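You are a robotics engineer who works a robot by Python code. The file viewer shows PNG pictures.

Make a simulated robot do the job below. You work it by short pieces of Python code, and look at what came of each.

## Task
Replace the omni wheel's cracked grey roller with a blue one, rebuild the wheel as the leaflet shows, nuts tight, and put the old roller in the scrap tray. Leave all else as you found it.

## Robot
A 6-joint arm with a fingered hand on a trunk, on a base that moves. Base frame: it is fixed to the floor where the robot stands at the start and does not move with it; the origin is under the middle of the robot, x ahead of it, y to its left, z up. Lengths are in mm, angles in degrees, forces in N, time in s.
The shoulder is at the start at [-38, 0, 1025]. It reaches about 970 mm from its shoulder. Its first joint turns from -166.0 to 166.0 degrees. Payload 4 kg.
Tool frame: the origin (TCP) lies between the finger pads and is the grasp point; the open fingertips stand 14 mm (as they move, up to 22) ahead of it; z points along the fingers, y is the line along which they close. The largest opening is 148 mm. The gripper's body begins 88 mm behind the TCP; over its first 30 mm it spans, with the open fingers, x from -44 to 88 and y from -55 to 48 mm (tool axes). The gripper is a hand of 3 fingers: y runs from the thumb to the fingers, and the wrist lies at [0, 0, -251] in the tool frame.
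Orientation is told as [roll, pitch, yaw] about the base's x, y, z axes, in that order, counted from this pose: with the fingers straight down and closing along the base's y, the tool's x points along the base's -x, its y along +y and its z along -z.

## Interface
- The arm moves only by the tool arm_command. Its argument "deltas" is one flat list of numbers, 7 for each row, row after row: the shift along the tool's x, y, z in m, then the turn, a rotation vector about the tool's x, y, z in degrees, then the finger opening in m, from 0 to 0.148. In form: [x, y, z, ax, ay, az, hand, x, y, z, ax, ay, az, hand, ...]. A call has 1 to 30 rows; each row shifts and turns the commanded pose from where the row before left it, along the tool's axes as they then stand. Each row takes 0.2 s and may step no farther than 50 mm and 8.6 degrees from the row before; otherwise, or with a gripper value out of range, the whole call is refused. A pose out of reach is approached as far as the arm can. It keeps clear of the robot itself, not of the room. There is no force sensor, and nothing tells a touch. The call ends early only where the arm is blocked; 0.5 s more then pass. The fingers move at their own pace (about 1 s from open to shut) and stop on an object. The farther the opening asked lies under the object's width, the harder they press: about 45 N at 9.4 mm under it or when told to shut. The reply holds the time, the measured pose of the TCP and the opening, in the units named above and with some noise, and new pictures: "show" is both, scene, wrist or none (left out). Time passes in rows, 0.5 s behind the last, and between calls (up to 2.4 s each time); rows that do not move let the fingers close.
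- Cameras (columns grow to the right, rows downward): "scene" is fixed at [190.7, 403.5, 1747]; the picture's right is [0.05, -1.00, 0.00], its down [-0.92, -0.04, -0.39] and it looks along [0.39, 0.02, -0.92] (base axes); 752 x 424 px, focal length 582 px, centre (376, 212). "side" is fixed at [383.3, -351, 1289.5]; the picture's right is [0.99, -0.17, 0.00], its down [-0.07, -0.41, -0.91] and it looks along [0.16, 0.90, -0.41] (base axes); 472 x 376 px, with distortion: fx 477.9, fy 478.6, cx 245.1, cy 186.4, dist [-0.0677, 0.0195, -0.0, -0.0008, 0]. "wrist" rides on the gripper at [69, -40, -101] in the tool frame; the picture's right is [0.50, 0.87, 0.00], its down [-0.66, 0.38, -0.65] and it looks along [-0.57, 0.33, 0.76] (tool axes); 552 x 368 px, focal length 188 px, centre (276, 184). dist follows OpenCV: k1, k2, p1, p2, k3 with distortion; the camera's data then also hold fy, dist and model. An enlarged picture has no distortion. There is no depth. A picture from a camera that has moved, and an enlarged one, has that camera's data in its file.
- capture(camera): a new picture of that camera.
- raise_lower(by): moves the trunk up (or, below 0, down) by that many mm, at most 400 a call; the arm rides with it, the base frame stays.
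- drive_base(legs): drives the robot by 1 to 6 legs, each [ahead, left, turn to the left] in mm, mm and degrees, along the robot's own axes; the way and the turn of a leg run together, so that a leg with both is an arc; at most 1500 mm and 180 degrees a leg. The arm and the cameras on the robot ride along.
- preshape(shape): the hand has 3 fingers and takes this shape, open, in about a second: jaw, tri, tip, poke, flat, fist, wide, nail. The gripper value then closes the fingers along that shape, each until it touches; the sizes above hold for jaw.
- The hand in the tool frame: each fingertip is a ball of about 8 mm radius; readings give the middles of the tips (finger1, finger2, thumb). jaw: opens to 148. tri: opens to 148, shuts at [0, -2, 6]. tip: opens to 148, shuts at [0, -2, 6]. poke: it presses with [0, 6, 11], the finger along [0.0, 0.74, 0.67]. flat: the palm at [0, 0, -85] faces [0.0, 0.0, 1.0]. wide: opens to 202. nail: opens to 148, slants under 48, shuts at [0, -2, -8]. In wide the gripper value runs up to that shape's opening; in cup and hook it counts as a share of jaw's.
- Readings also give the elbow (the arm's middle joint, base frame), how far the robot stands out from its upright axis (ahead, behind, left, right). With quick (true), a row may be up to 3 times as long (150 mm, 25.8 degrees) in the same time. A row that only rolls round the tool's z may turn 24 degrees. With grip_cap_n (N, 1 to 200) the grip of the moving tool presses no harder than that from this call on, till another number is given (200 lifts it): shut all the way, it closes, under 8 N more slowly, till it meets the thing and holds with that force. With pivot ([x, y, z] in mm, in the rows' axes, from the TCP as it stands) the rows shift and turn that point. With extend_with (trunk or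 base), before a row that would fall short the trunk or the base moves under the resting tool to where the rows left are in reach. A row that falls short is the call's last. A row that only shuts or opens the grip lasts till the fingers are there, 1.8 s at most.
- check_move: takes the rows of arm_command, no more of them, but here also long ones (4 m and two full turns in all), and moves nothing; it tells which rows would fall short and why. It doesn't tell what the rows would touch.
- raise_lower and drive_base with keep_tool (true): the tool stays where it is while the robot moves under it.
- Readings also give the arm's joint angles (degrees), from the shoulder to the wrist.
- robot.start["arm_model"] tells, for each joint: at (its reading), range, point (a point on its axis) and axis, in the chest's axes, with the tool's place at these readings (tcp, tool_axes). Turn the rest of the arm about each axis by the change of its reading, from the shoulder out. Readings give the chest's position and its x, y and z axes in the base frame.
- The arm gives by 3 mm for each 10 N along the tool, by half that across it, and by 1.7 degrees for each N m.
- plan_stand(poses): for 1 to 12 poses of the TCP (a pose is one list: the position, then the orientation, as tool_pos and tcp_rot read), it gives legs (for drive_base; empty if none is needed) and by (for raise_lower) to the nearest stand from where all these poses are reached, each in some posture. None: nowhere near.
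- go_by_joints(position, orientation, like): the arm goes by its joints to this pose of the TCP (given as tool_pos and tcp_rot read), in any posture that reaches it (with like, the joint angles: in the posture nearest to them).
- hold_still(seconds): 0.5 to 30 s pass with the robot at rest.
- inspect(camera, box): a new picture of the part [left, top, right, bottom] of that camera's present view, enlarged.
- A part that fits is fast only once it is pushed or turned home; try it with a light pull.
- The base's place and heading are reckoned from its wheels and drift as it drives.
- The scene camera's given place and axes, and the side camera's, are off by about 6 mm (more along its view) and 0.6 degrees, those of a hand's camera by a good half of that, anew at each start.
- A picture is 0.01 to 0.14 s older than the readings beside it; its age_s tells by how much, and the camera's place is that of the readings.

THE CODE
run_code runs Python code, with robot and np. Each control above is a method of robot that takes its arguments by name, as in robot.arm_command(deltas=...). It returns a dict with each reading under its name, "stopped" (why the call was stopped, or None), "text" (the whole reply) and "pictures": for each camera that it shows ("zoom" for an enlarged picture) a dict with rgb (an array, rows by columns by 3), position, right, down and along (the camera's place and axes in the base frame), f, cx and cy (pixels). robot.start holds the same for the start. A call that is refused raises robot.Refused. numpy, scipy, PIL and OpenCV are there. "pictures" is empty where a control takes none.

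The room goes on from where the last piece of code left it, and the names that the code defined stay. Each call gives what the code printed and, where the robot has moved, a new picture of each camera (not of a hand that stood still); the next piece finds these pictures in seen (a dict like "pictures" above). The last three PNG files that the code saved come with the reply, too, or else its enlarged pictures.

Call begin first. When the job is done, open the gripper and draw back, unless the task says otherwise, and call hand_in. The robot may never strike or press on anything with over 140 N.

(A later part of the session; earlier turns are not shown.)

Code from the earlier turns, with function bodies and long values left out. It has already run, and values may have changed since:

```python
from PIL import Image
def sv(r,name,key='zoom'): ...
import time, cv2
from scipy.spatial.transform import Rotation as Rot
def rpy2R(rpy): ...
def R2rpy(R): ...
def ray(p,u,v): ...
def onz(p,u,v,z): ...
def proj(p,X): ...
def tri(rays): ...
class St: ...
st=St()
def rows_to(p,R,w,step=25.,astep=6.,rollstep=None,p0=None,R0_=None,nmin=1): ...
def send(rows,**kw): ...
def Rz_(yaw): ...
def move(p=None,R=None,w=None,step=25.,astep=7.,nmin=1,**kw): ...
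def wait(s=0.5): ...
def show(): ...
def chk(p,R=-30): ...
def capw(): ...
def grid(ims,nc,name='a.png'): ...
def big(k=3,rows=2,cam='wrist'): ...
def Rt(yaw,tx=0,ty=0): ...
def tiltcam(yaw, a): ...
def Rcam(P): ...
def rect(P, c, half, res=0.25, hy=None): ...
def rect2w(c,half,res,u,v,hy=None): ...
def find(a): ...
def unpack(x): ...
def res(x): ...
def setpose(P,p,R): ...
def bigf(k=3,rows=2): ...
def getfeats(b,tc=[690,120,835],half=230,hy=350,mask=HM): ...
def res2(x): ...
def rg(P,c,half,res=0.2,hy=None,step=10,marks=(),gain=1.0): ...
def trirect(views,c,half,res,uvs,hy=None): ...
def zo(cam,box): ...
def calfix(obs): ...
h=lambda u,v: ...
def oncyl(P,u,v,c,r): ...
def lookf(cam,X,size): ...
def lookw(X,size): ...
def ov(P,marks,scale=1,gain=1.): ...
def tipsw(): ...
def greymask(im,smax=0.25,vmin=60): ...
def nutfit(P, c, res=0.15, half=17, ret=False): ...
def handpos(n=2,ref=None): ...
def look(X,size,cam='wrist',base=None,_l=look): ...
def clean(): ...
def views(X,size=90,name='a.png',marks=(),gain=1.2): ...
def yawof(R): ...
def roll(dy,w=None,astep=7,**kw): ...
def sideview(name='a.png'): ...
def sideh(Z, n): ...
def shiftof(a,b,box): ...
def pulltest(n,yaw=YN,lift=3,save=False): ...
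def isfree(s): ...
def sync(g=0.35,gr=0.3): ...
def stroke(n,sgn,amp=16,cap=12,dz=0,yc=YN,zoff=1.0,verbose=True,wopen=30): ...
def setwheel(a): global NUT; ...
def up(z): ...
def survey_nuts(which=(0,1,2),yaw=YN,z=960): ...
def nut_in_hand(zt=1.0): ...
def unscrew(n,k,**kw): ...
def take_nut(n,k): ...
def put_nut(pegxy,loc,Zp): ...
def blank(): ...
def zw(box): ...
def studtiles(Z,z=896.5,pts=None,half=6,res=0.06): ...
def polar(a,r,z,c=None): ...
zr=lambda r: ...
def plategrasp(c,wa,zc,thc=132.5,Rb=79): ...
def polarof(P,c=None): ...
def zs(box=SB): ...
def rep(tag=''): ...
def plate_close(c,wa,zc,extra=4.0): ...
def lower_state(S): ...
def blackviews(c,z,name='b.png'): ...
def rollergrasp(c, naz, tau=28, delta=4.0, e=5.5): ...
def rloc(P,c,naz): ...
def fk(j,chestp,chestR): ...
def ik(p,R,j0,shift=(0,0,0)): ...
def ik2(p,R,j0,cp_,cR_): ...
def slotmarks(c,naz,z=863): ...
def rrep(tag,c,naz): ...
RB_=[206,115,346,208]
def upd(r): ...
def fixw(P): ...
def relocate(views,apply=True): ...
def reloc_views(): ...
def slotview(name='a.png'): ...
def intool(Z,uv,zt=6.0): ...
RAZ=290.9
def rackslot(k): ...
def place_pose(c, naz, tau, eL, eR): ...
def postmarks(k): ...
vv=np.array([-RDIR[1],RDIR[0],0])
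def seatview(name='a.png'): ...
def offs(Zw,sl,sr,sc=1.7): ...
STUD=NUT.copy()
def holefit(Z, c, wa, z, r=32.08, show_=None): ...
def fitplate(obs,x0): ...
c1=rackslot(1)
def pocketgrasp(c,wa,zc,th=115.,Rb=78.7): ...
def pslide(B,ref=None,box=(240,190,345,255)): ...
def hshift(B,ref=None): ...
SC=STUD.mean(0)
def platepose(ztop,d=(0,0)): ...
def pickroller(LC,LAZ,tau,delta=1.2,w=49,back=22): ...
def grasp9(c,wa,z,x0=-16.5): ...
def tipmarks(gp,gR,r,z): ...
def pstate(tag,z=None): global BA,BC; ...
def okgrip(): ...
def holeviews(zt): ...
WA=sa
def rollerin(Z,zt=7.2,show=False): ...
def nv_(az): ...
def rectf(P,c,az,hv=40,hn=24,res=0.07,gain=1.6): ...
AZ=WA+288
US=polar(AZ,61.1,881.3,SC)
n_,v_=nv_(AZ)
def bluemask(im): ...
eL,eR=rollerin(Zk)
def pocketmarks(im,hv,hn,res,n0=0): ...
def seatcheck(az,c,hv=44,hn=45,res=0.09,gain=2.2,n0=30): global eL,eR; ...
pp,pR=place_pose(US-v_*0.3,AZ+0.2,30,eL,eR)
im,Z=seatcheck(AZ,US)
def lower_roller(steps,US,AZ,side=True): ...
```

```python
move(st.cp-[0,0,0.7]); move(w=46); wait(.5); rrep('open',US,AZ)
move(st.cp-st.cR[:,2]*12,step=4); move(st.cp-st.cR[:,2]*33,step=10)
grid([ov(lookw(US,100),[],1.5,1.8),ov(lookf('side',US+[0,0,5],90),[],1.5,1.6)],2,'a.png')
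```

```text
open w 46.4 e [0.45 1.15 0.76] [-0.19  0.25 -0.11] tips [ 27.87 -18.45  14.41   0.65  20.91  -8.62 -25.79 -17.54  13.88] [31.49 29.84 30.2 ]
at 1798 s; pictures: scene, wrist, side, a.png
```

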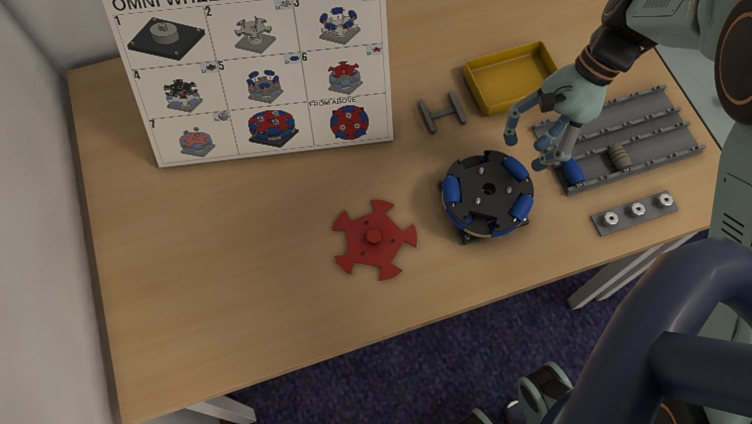

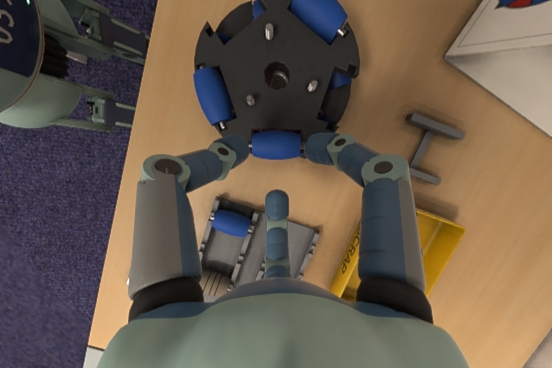

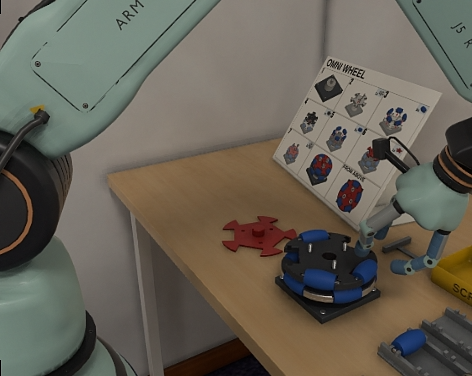

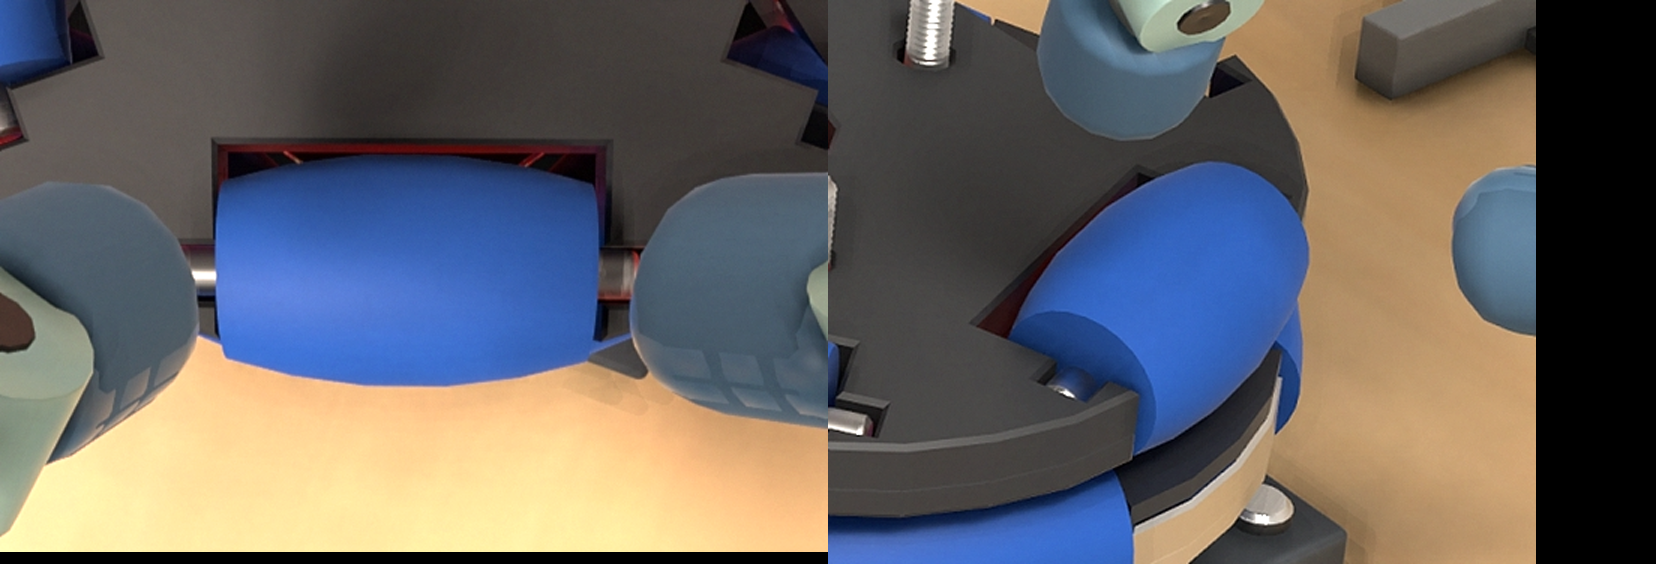

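```python
cPn=np.array(st.r['chest position']); cRn=np.array(st.r['chest axes']).T
AZ2=WA+144; US2=polar(AZ2,61.1,881.3,SC)
for tau in (26,30):
    p,R,_=rollergrasp(US2,AZ2,tau,1.2,5.3)
    for j6 in (-170,170):
        print(tau,ik2(p,R,[0,20,0,130,0,20,j6],cPn,cRn), ik2(p+[0,0,40],R,[0,20,0,130,0,20,j6],cPn,cRn))
def chkpath(ways):
    rows=[];p0=st.cp;R0_=st.cR
    for p,R in ways:
        R=Rz_(R) if np.isscalar(R) else R; rows+=rows_to(p,R,st.cw,step=2000,astep=400,p0=p0,R0_=R0_); p0=np.array(p,float);R0_=R
    return robot.check_move(deltas=[float(x) for row in rows for x in row])['text'].split('\n')[0]
p,R,_=rollergrasp(US2,AZ2,30,1.2,5.3)
print(chkpath([([620,220,960],-20),([600,240,960],60),([580,245,960],120),(p+[0,0,40],R),(p,R)]))
print(chkpath([([620,220,960],-140),([600,240,960],-200),(p+[0,0,40],R),(p,R)]))
print(st.j)
```

```text
26 (array([-11.,  17., 141., -93.,  23., -93.]), np.float64(0.0)) (array([ -11.,   10.,  141.,  -75.,   24., -112.]), np.float64(0.0))
26 (array([-11.,  17., 141., -93.,  23., 267.]), np.float64(0.0)) (array([-11.,  10., 141., -75.,  24., 248.]), np.float64(0.0))
30 (array([ -13.,   18.,  143., -100.,   28.,  -83.]), np.float64(0.0)) (array([ -13.,   11.,  142.,  -85.,   28., -100.]), np.float64(0.0))
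30 (array([ -13.,   18.,  143., -100.,   28.,  277.]), np.float64(0.0)) (array([-13.,  11., 142., -85.,  28., 260.]), np.float64(0.0))
would fall short: row 3 (row 3: joint 6 at its end (1 is at the shoulder); short by 2.0 mm and 9.0 degrees; another posture of the arm reaches the last pose; with extend_with the robot looks for a place from which the rows are in reach)
would fall short: row 3, 4 (row 3: joint 6 at its end (1 is at the shoulder); short by 30.0 mm and 21.0 degrees; another posture of the arm reaches the last pose; with extend_with the robot looks for a place from which the rows are in reach)
[31.6, 32.6, 0.0, 99.4, 29.8, 65.0, -27.6]
at 1798 s; pictures: scene, wrist, side
```

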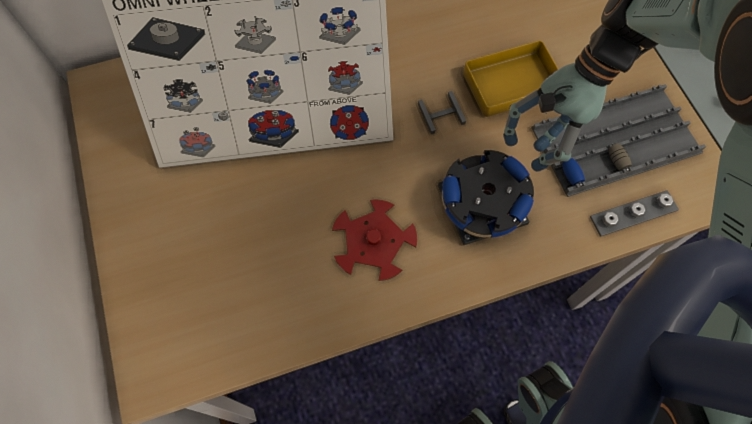

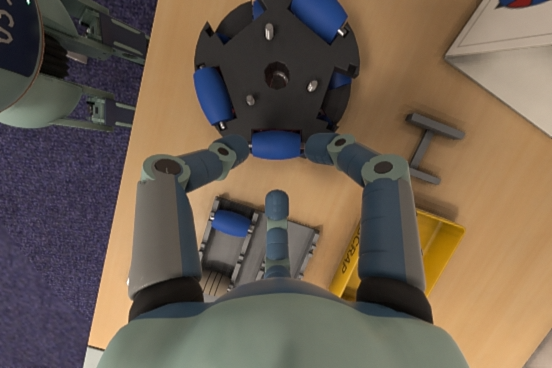

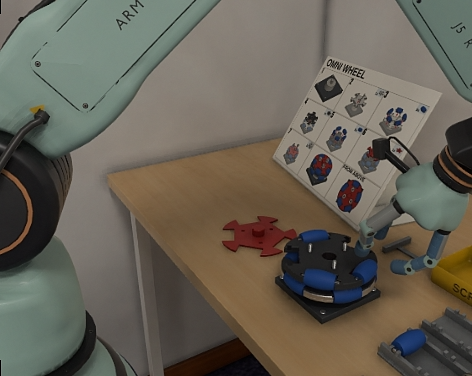

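```python
Rfin=R.copy(); pfin=p.copy()
def rolled(R,a): return R@Rot.from_rotvec([0,0,a],degrees=True).as_matrix()
ways=[([620,220,965],-40),(pfin+[0,0,75],rolled(Rfin,140)),(pfin+[0,0,75],rolled(Rfin,70)),(pfin+[0,0,75],Rfin),(pfin,Rfin)]
print(R2rpy(rolled(Rfin,140)),chkpath(ways))
up(950)
cR1=c1+0.
gp,gR,_=rollergrasp(cR1,RAZ,17,1.3,5.3)
move(gp+[0,0,100],gR,w=47,step=25); move(gp-gR[:,2]*50,gR,step=20); wait(.5); sync(); move(gp-gR[:,2]*25,gR,step=10); wait(.5); sync()
Zw_=lookw(cR1,100); mk=[(*cR1,14.4),(*(cR1+vv*23),10.6),(*(cR1-vv*23),10.6),cR1+vv*28,cR1-vv*28]
Image.fromarray(ov(Zw_,mk,1.8,1.4)).save('a.png'); print(st.p-st.cp)
```

```text
[ -5.73 -29.5   -1.78] every row is in reach
[-0.71  1.45 -0.91]
at 1802 s; pictures: scene, wrist, side, a.png
```

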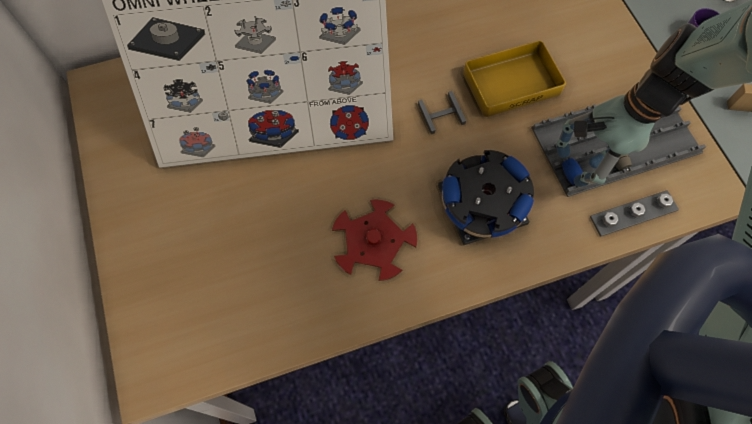

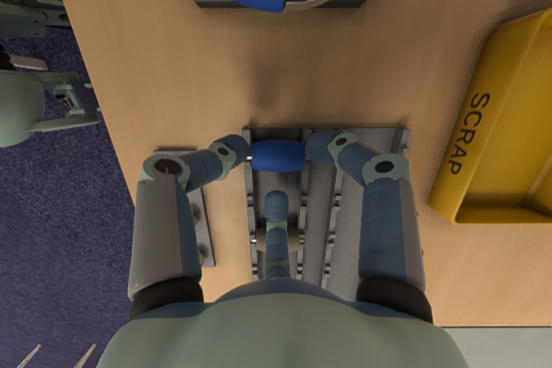

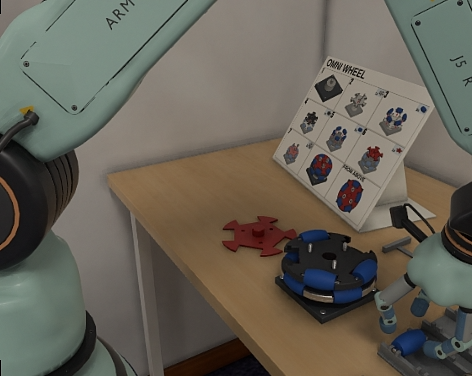

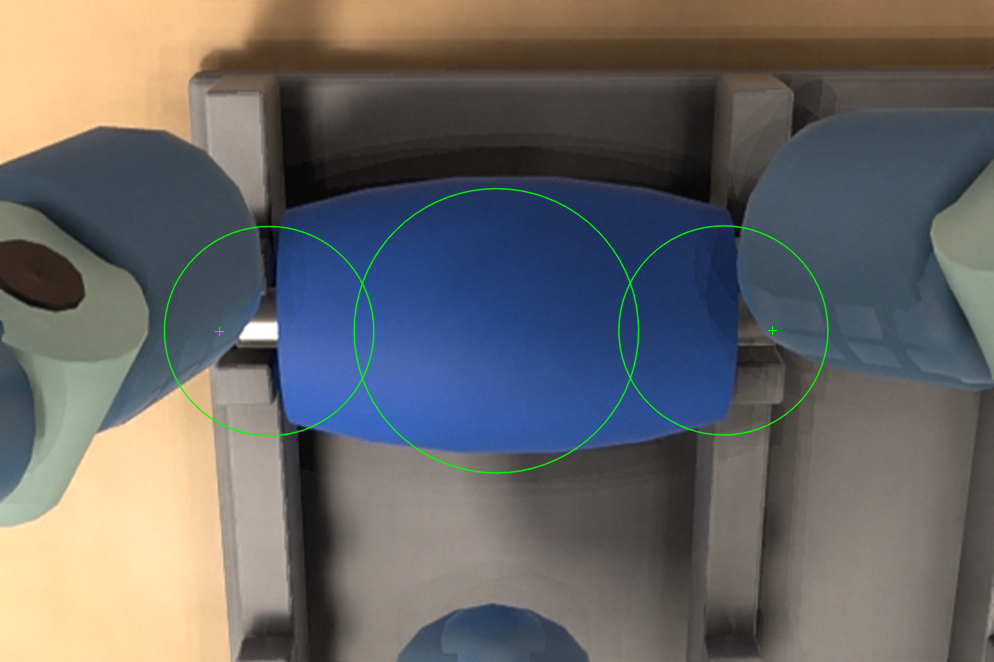

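```python
def relpos(Z,u,v,z):
    X=onz(Z,u,v,z); return X-(Z['hp']-st.cp)*[1,1,0]
cR1=relpos(Zw_,507.5/1.8,315/1.8,841.3); print(cR1-c1, Zw_['hp']-st.cp)
R1_=pickroller(cR1,RAZ,17,1.2,w=47,back=15)
ims=[]
for k in range(4):
    move(st.cp+[0,0,3]); Rk=zw(RB_); rrep(k,cR1,RAZ); eL,eR=rollerin(Rk)
Image.fromarray(ov(Rk,[],1.5,1.5)).save('b.png')
```

```text
[0.94 1.35 0.  ] [-0.48  0.58 -0.13]
at w 47.2 e [ 1.59 -0.78 -0.2 ] [-0.36  0.07  0.  ] tips [ 29.36 -19.28   7.78   0.39  26.1   -6.15 -25.2  -17.35   7.08] [32.77 30.74 30.2 ]
1 w 34.2 e [ 1.19 -0.58 -0.4 ] [-0.36  0.07  0.  ] tips [ 22.01 -14.64   5.38   1.31  20.69  -4.83 -19.7  -15.25   6.13] [23.98 25.43 23.9 ]
3 w 32.8 e [ 1.19 -1.98  0.8 ] [-0.46  0.09  0.1 ] tips [ 20.17 -13.31   7.79   0.84  22.02  -3.59 -20.22 -13.9    7.33] [22.97 25.43 23.9 ]
5 w 32.6 e [ 1.29 -1.88  0.8 ] [-0.36  0.07  0.  ] tips [ 20.04 -13.75   6.18   1.29  21.56  -2.78 -19.49 -13.09   7.57] [22.7  24.84 23.  ]
up3 w 31.8 e [ 0.49 -0.28 -0.7 ] [-0.34  0.17  0.13] tips [ 18.95 -14.78   8.47   0.82  20.41  -2.54 -19.33 -15.38   8.13] [21.67 25.79 22.8 ]
0 w 32.1 e [ 0.59  0.02 -1.1 ] [-0.36  0.07  0.  ] tips [ 19.18 -14.98  11.08   0.99  20.18   0.08 -19.09 -15.67  10.69] [21.67 25.79 22.8 ]
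roller px centre 275.2 233.0 len 239.6 dia 140.0 slope -1.4 deg
1 w 32.1 e [0.49 0.62 0.7 ] [-0.36  0.07  0.  ] tips [ 19.3  -15.58  15.88   1.11  19.58   4.88 -19.3  -15.46  16.82] [21.67 25.79 22.9 ]
roller px centre 275.7 232.9 len 238.8 dia 139.8 slope -1.6 deg
2 w 32.1 e [ 0.39 -0.08  0.3 ] [-0.36  0.07  0.  ] tips [ 18.96 -14.96  18.48   0.76  20.2    7.48 -19.65 -14.85  19.42] [21.67 25.79 22.9 ]
roller px centre 275.8 232.8 len 238.4 dia 139.5 slope -1.5 deg
3 w 32.1 e [ 0.89 -0.98  0.8 ] [-0.36  0.07  0.  ] tips [ 19.11 -13.94  21.98   0.91  21.22  10.98 -19.5  -13.83  22.92] [21.67 25.79 22.9 ]
roller px centre 275.8 232.9 len 238.3 dia 139.8 slope -1.5 deg
at 1811 s; pictures: scene, wrist, side, a.png, b.png
```

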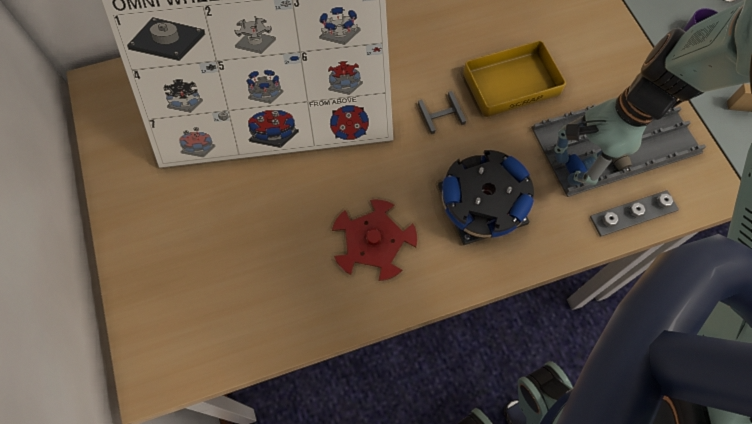

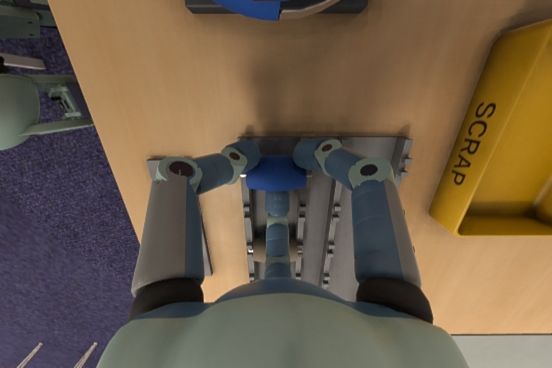

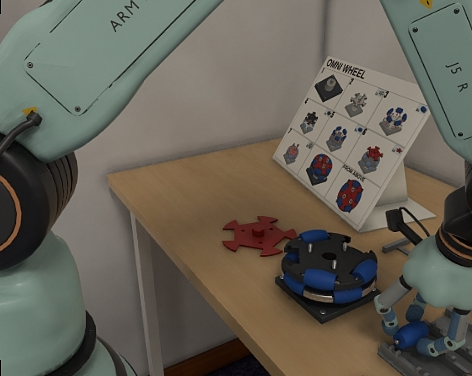

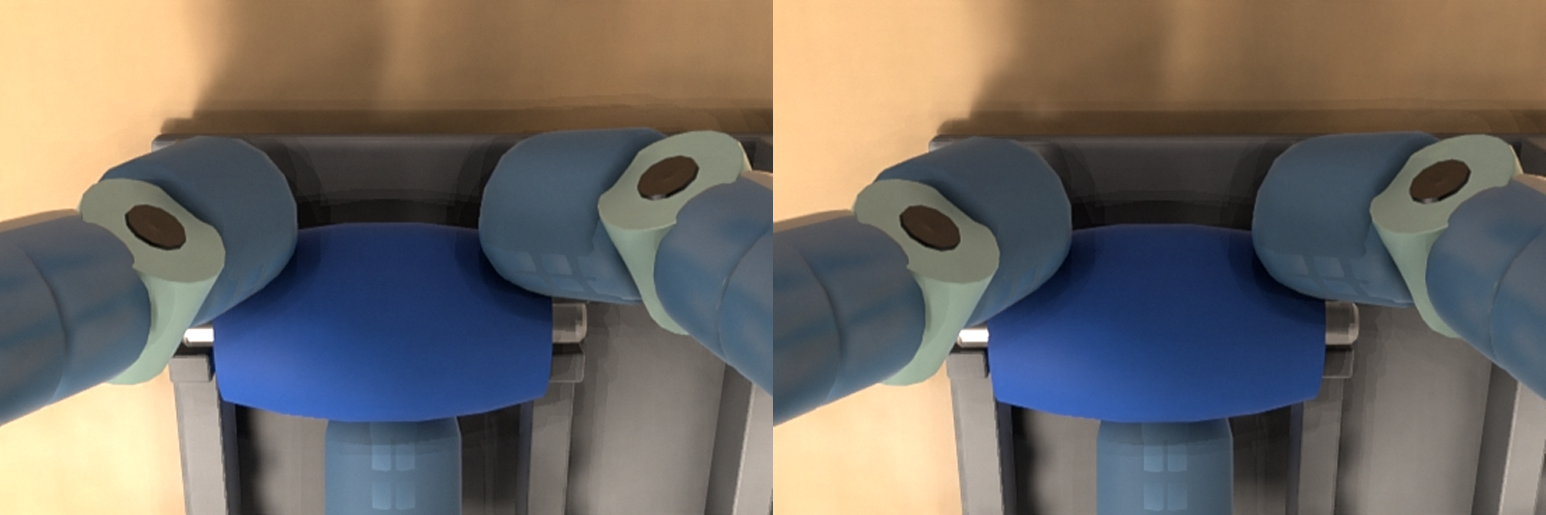

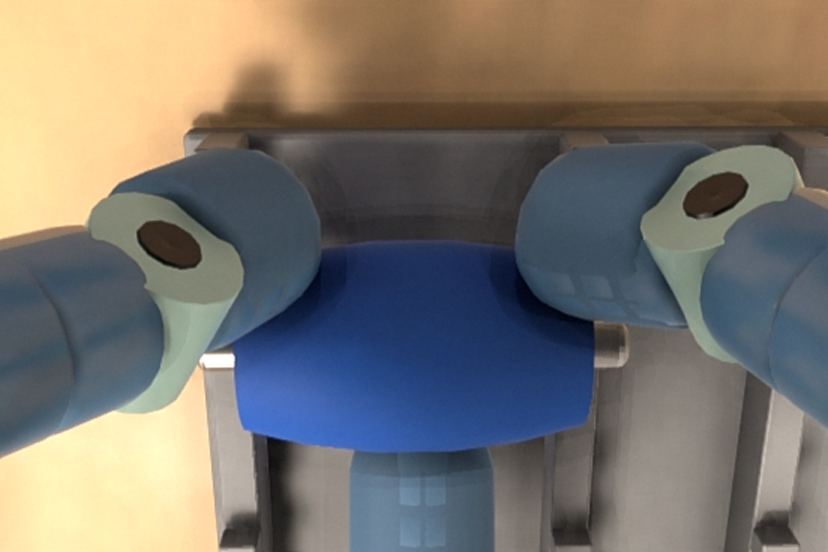

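```python
AZ=AZ2; US=US2; n_,v_=nv_(AZ)
pp,pR=place_pose(US,AZ,30,eL,eR)
move(st.cp+[0,0,25],step=10); move([st.cp[0],st.cp[1],955],step=15)
print(chkpath([([620,220,960],-40),(pp+[0,0,75],rolled(pR,140)),(pp+[0,0,75],rolled(pR,70)),(pp+[0,0,75],pR),(pp+[0,0,24]+n_*25,pR),(pp+[0,0,24],pR),(pp,pR),(pp-pR[:,2]*40,pR)]))
move([620,220,960],-40,step=15,astep=6)
move(pp+[0,0,75],rolled(pR,140),step=15,astep=5); print(st.j)
move(pp+[0,0,75],rolled(pR,70),astep=7); move(pp+[0,0,75],pR,astep=7); print(st.j); rollerin(zw(RB_))
```

```text
every row is in reach
[-13.8, 4.7, 0.0, 141.6, -72.4, 29.5, 27.7]
[-13.9, 4.8, 0.0, 141.5, -71.9, 29.7, -112.7]
roller px centre 275.1 230.9 len 237.9 dia 143.4 slope -1.1 deg
at 1824 s; pictures: scene, wrist, side, 2945_zoom.png
```

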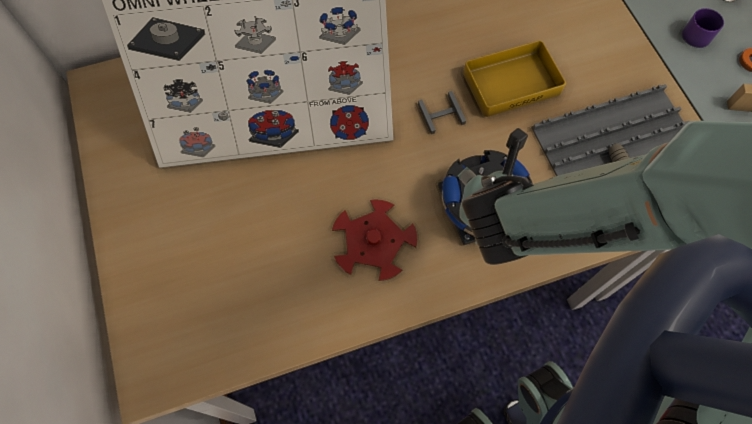

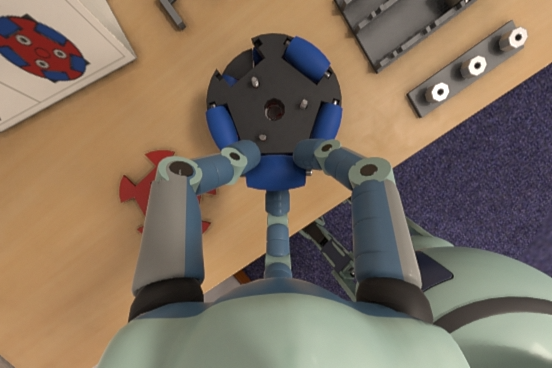

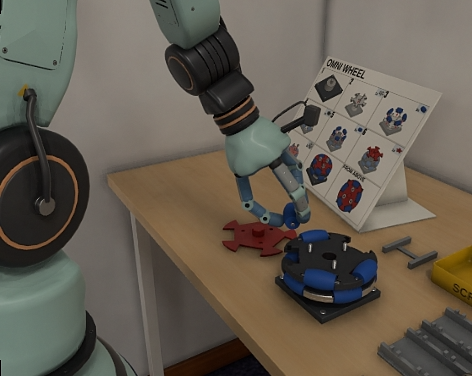

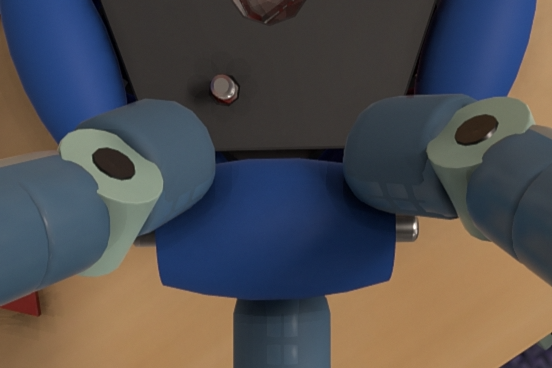

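```python
move(pp+[0,0,24]+n_*25,pR,step=10); wait(.5); sync(.3)
eL,eR=rollerin(zw(RB_))
Z=zw([196,45,356,185])
im=rectf(Z,US*[1,1,0]+[0,0,885]-n_*32,AZ,42,45,0.09,2.2); im=pocketmarks(im,42,45,0.09,32)
for s in(-1,1): cv2.drawMarker(im,(int(round((s*36.1+42)/.09)),int(round((-24.6+77)/.09))),(0,255,0),cv2.MARKER_CROSS,41,1)
Image.fromarray(im).save('a.png'); print(st.j)
pp,pR=place_pose(US,AZ,30,eL,eR)
move(pp+[0,0,24],pR,step=8); move(pp+[0,0,17],pR,step=4); wait(.5); sync(.3); move(pp+[0,0,17],pR); wait(.5)
im,Z=seatcheck(AZ,US); Image.fromarray(im).save('b.png')
Image.fromarray(ov(lookf('side',US+[0,0,8],90),[],1.6,1.5)).save('c.png')
```

```text
roller px centre 275.2 231.8 len 237.8 dia 144.8 slope -1.1 deg
[-17.7, 13.2, 0.0, 144.4, -88.9, 29.5, -89.1]
roller px centre 275.0 232.3 len 239.5 dia 146.4 slope -1.1 deg
roller-nominal (v,n,z) 0.31 0.05 16.09 yaw err 0.25 tilt -0.13 e [-0.1 -0.5 -1.2] w 32.1
at 1829 s; pictures: scene, wrist, side, a.png, b.png, c.png
```

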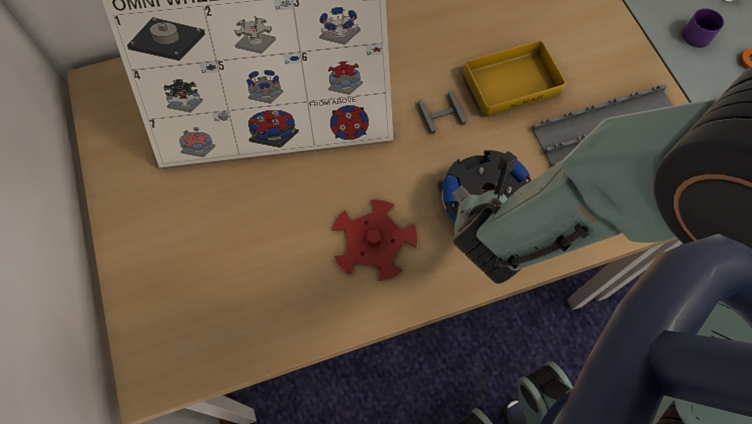

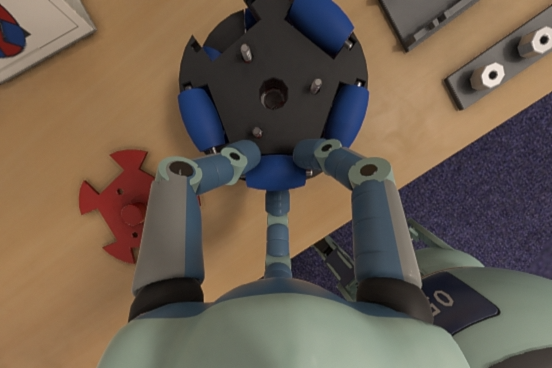

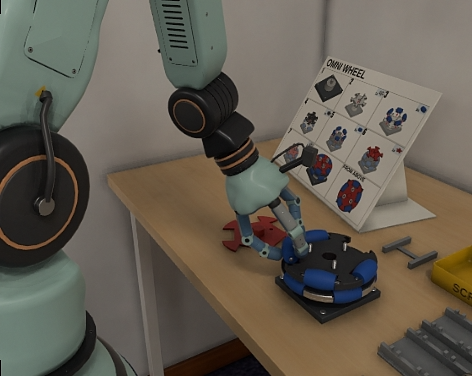

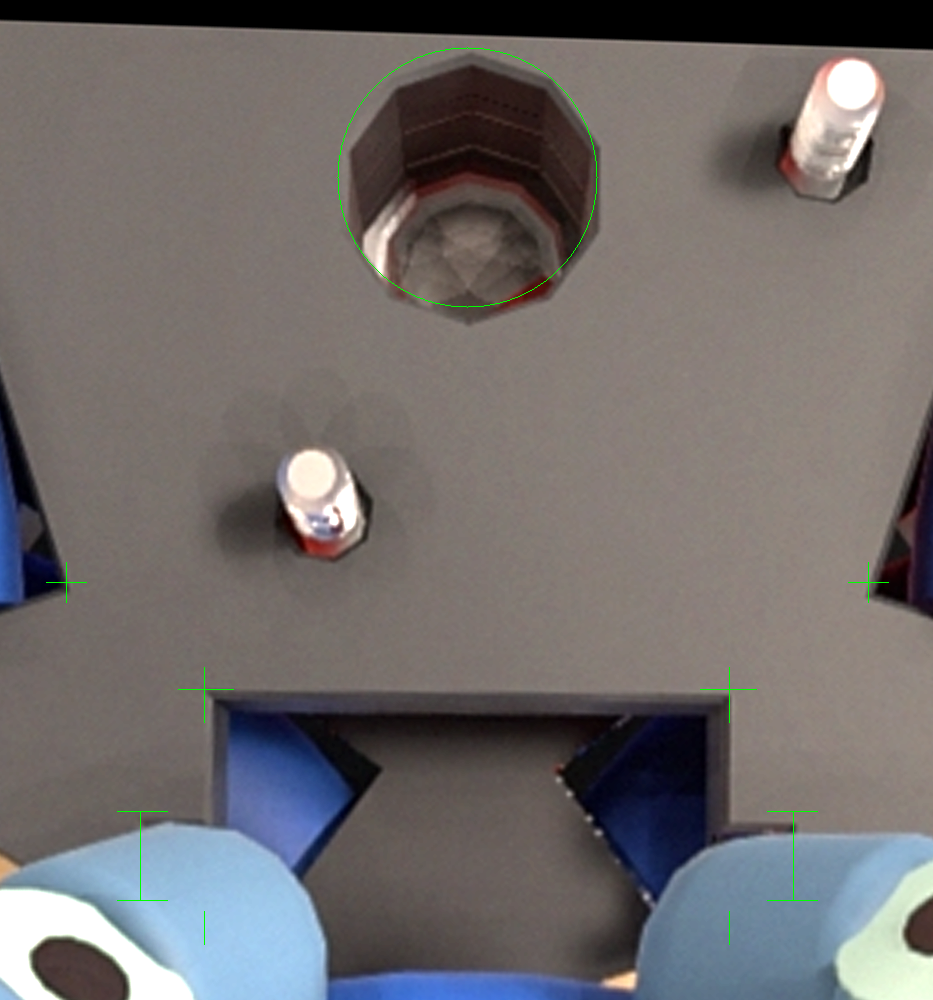

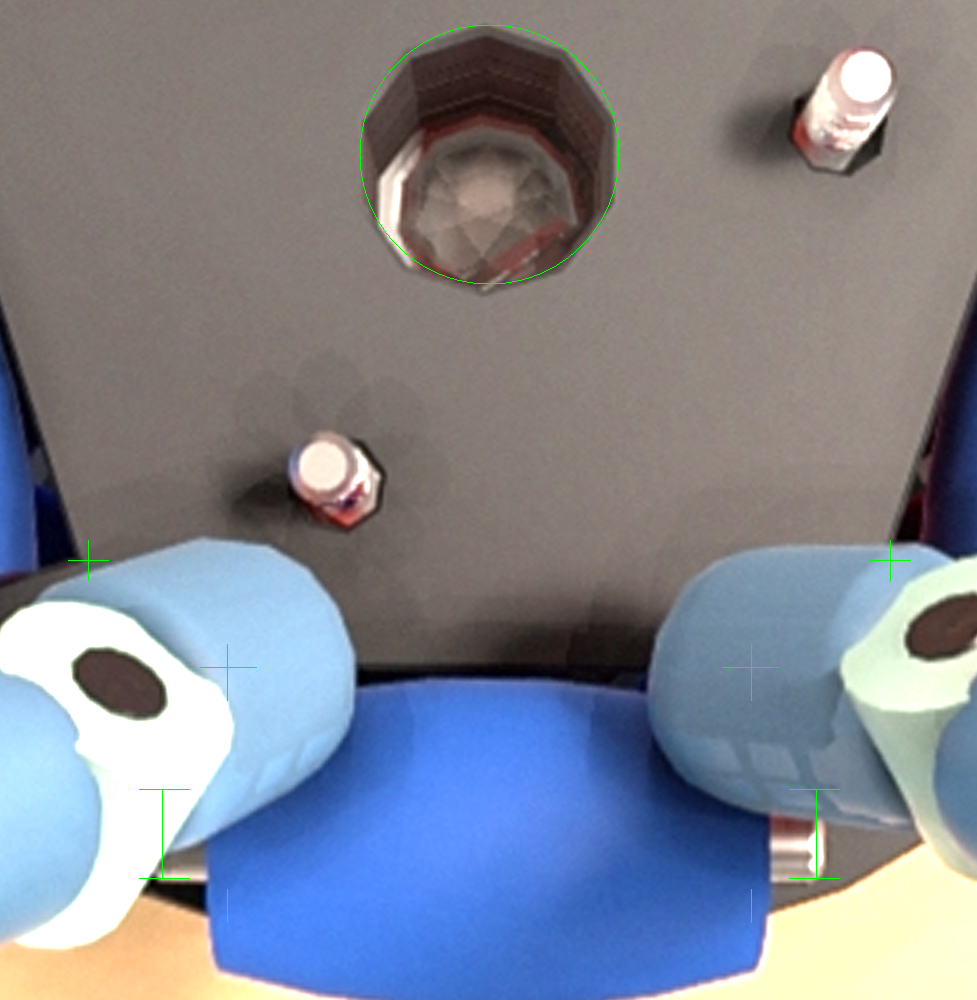

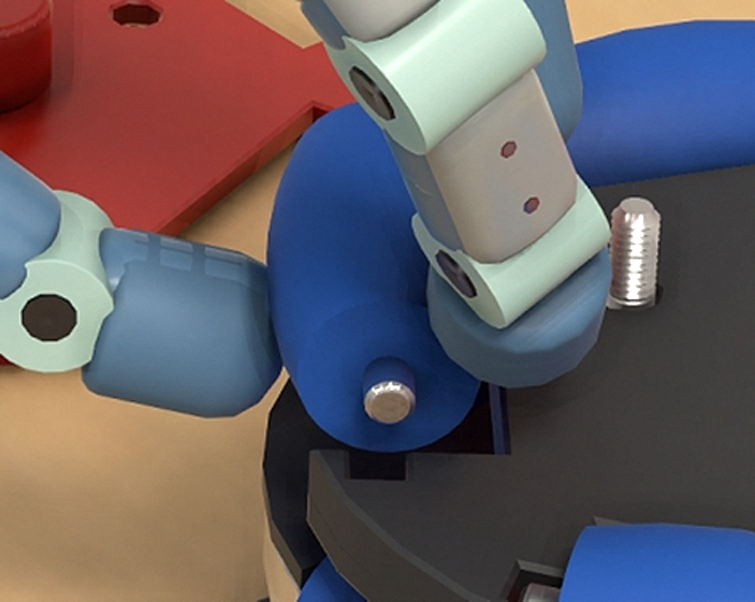

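```python
move(st.cp-v_*0.5+n_*0.9)
lower_roller([2,2,2,2,1.5],US,AZ)
```

```text
roller px centre 275.1 232.1 len 239.1 dia 145.8 slope -1.1 deg
  z 14.5 moved 0.09 0.05 e [-0.  -0.3 -0.5] w 32.1 tips z [905.3 886.6 905.4]
roller px centre 275.0 232.3 len 239.5 dia 145.8 slope -1.1 deg
  z 13.1 moved 0.02 0.02 e [ 1.1 -0.8  0.1] w 32.1 tips z [903.9 885.2 904. ]
roller px centre 275.1 232.1 len 239.5 dia 145.8 slope -1.1 deg
  z 9.5 moved 0.07 0.07 e [ 0.9 -1.  -1.5] w 32.1 tips z [900.3 881.6 900.3]
roller px centre 275.0 231.9 len 239.8 dia 145.9 slope -1.1 deg
  z 8.6 moved 0.08 0.11 e [ 0.1  0.  -0.4] w 32.1 tips z [899.4 880.7 899.5]
roller px centre 275.1 232.1 len 239.7 dia 145.5 slope -1.1 deg
  z 7.2 moved 0.05 0.09 e [-1.  -0.7 -0.3] w 32.1 tips z [898.  879.3 898.1]
at 1833 s; pictures: scene, wrist, side, a.png
```

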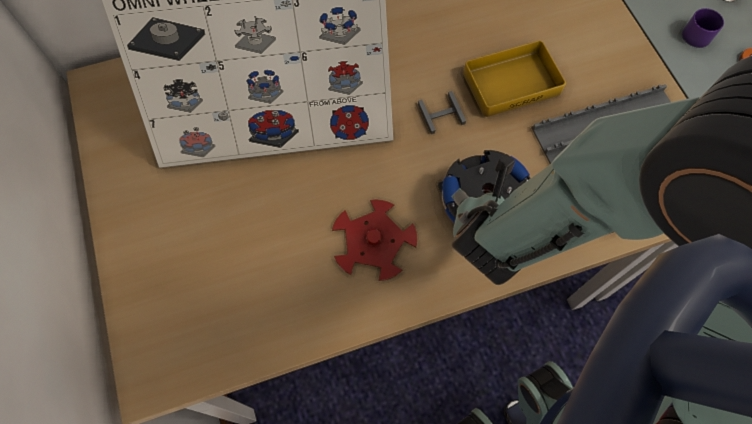

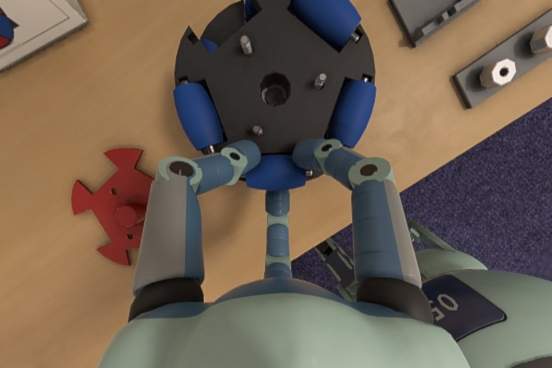

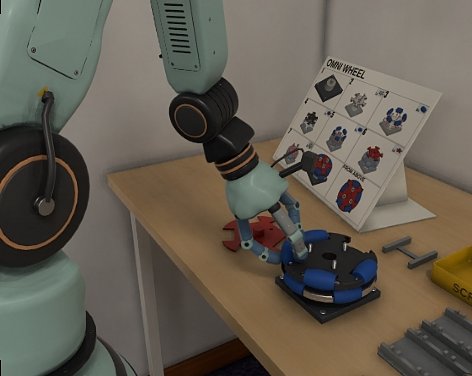

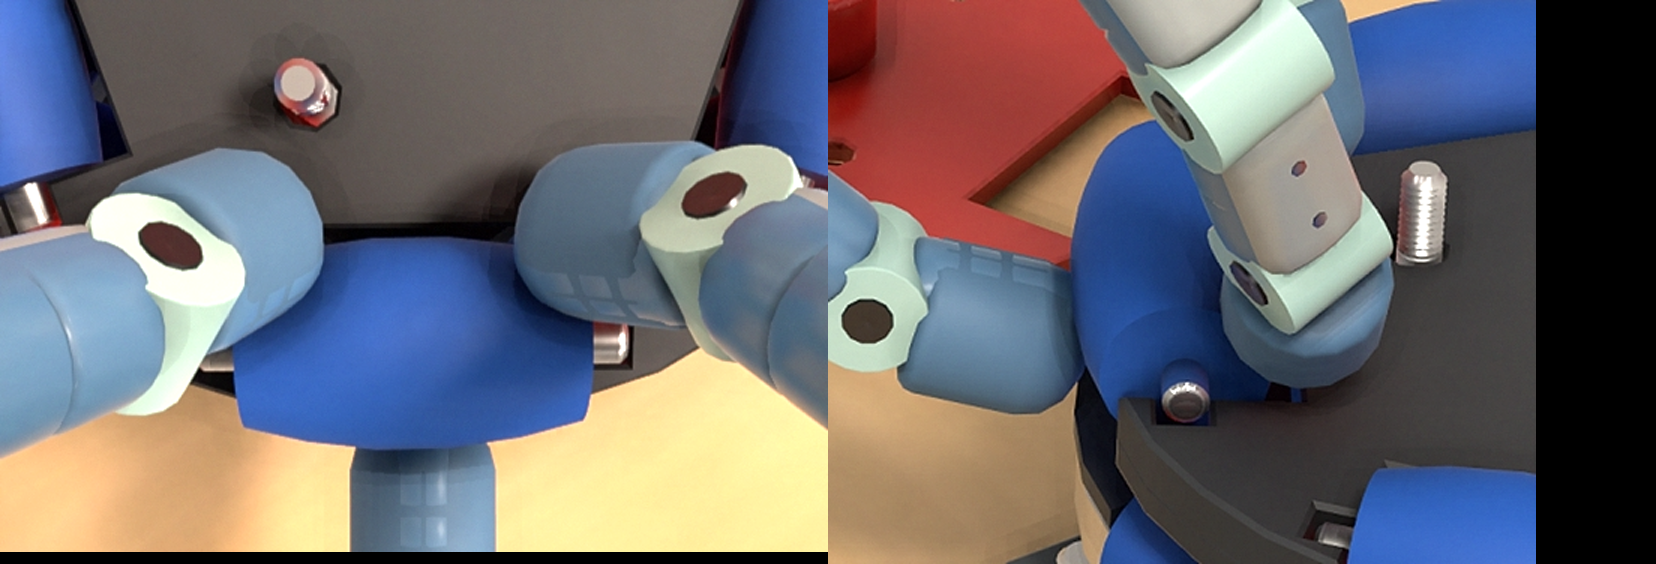

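```python
lower_roller([2,1.5,1.2],US,AZ)
```

```text
roller px centre 275.0 231.9 len 240.1 dia 145.3 slope -1.1 deg
  z 6.3 moved 0.09 0.14 e [1.1 0.1 0.8] w 32.1 tips z [897.1 878.4 897.2]
roller px centre 275.3 231.9 len 240.2 dia 145.8 slope -1.1 deg
  z 3.7 moved 0.07 0.17 e [ 0.1 -0.1 -0.3] w 32.1 tips z [894.5 875.8 894.6]
roller px centre 275.0 232.2 len 240.3 dia 145.5 slope -1.1 deg
  z 2.5 moved 0.09 0.12 e [ 0.8  0.5 -0.3] w 32.1 tips z [893.3 874.6 893.4]
at 1834 s; pictures: scene, wrist, side, a.png
```

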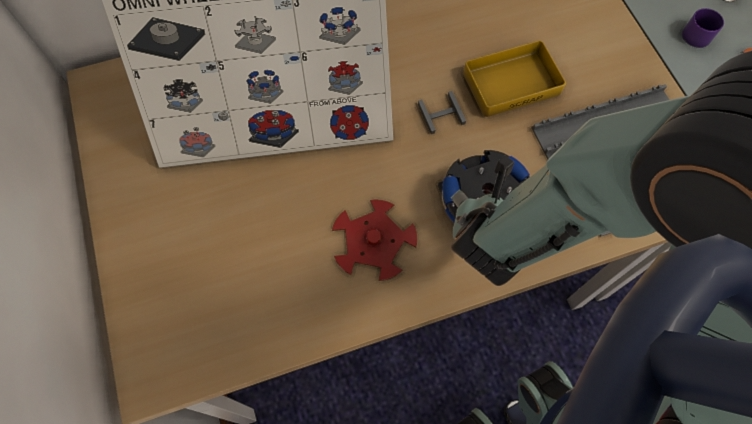

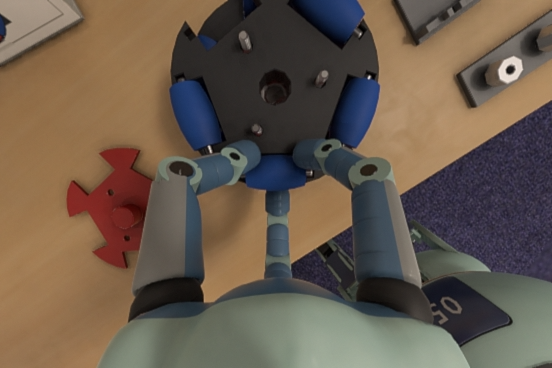

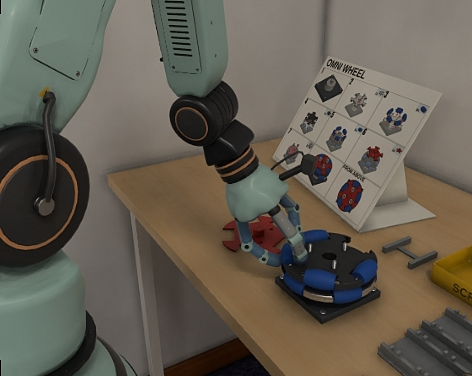

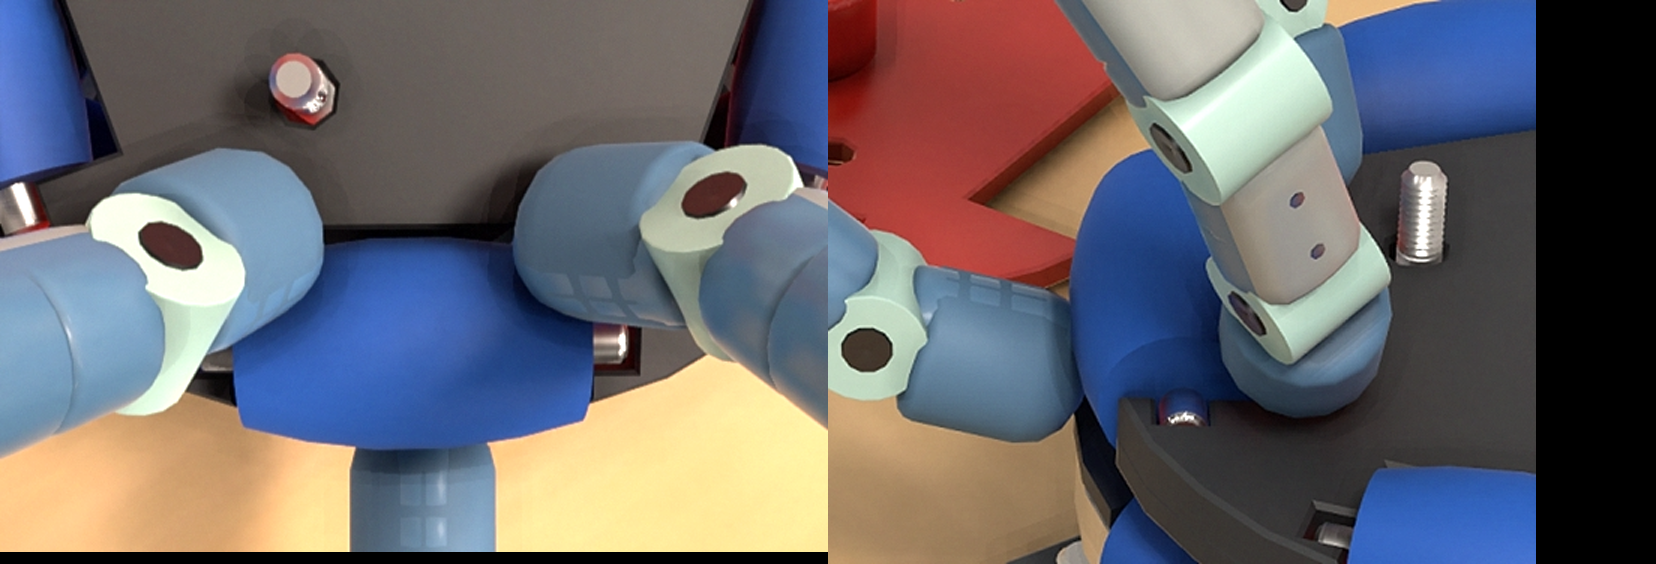

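```python
move(w=46); wait(.5); rrep('open',US,AZ)
move(st.cp-st.cR[:,2]*12,step=4); move(st.cp-st.cR[:,2]*28,step=10)
grid([ov(lookw(US,100),[],1.5,1.8),ov(lookf('side',US+[0,0,5],90),[],1.5,1.6)],2,'a.png')
move(pp+[0,0,80],pR,step=15); move(R=rolled(pR,70),astep=8); move(R=rolled(pR,140),astep=8); move([620,220,975],-40,step=20,astep=6); wait(.5); sync(); print(st.j)
Z2=lookw(np.array([SC[0],SC[1],885]),230)
Image.fromarray(rg(Z2,[SC[0],SC[1],885],90,0.2,gain=1.6,marks=list(STUD))).save('b.png')
```

```text
open w 46.9 e [ 0.76  0.64 -0.17] [0.01 0.09 0.11] tips [ 27.2  -16.57  13.94  -0.44  23.4   -9.14 -27.18 -17.85  14.61] [31.38 31.21 31.4 ]
[11.6, 12.5, 0.0, 117.7, 2.5, 42.2, -29.8]
at 1846 s; pictures: scene, wrist, side, a.png, b.png
```

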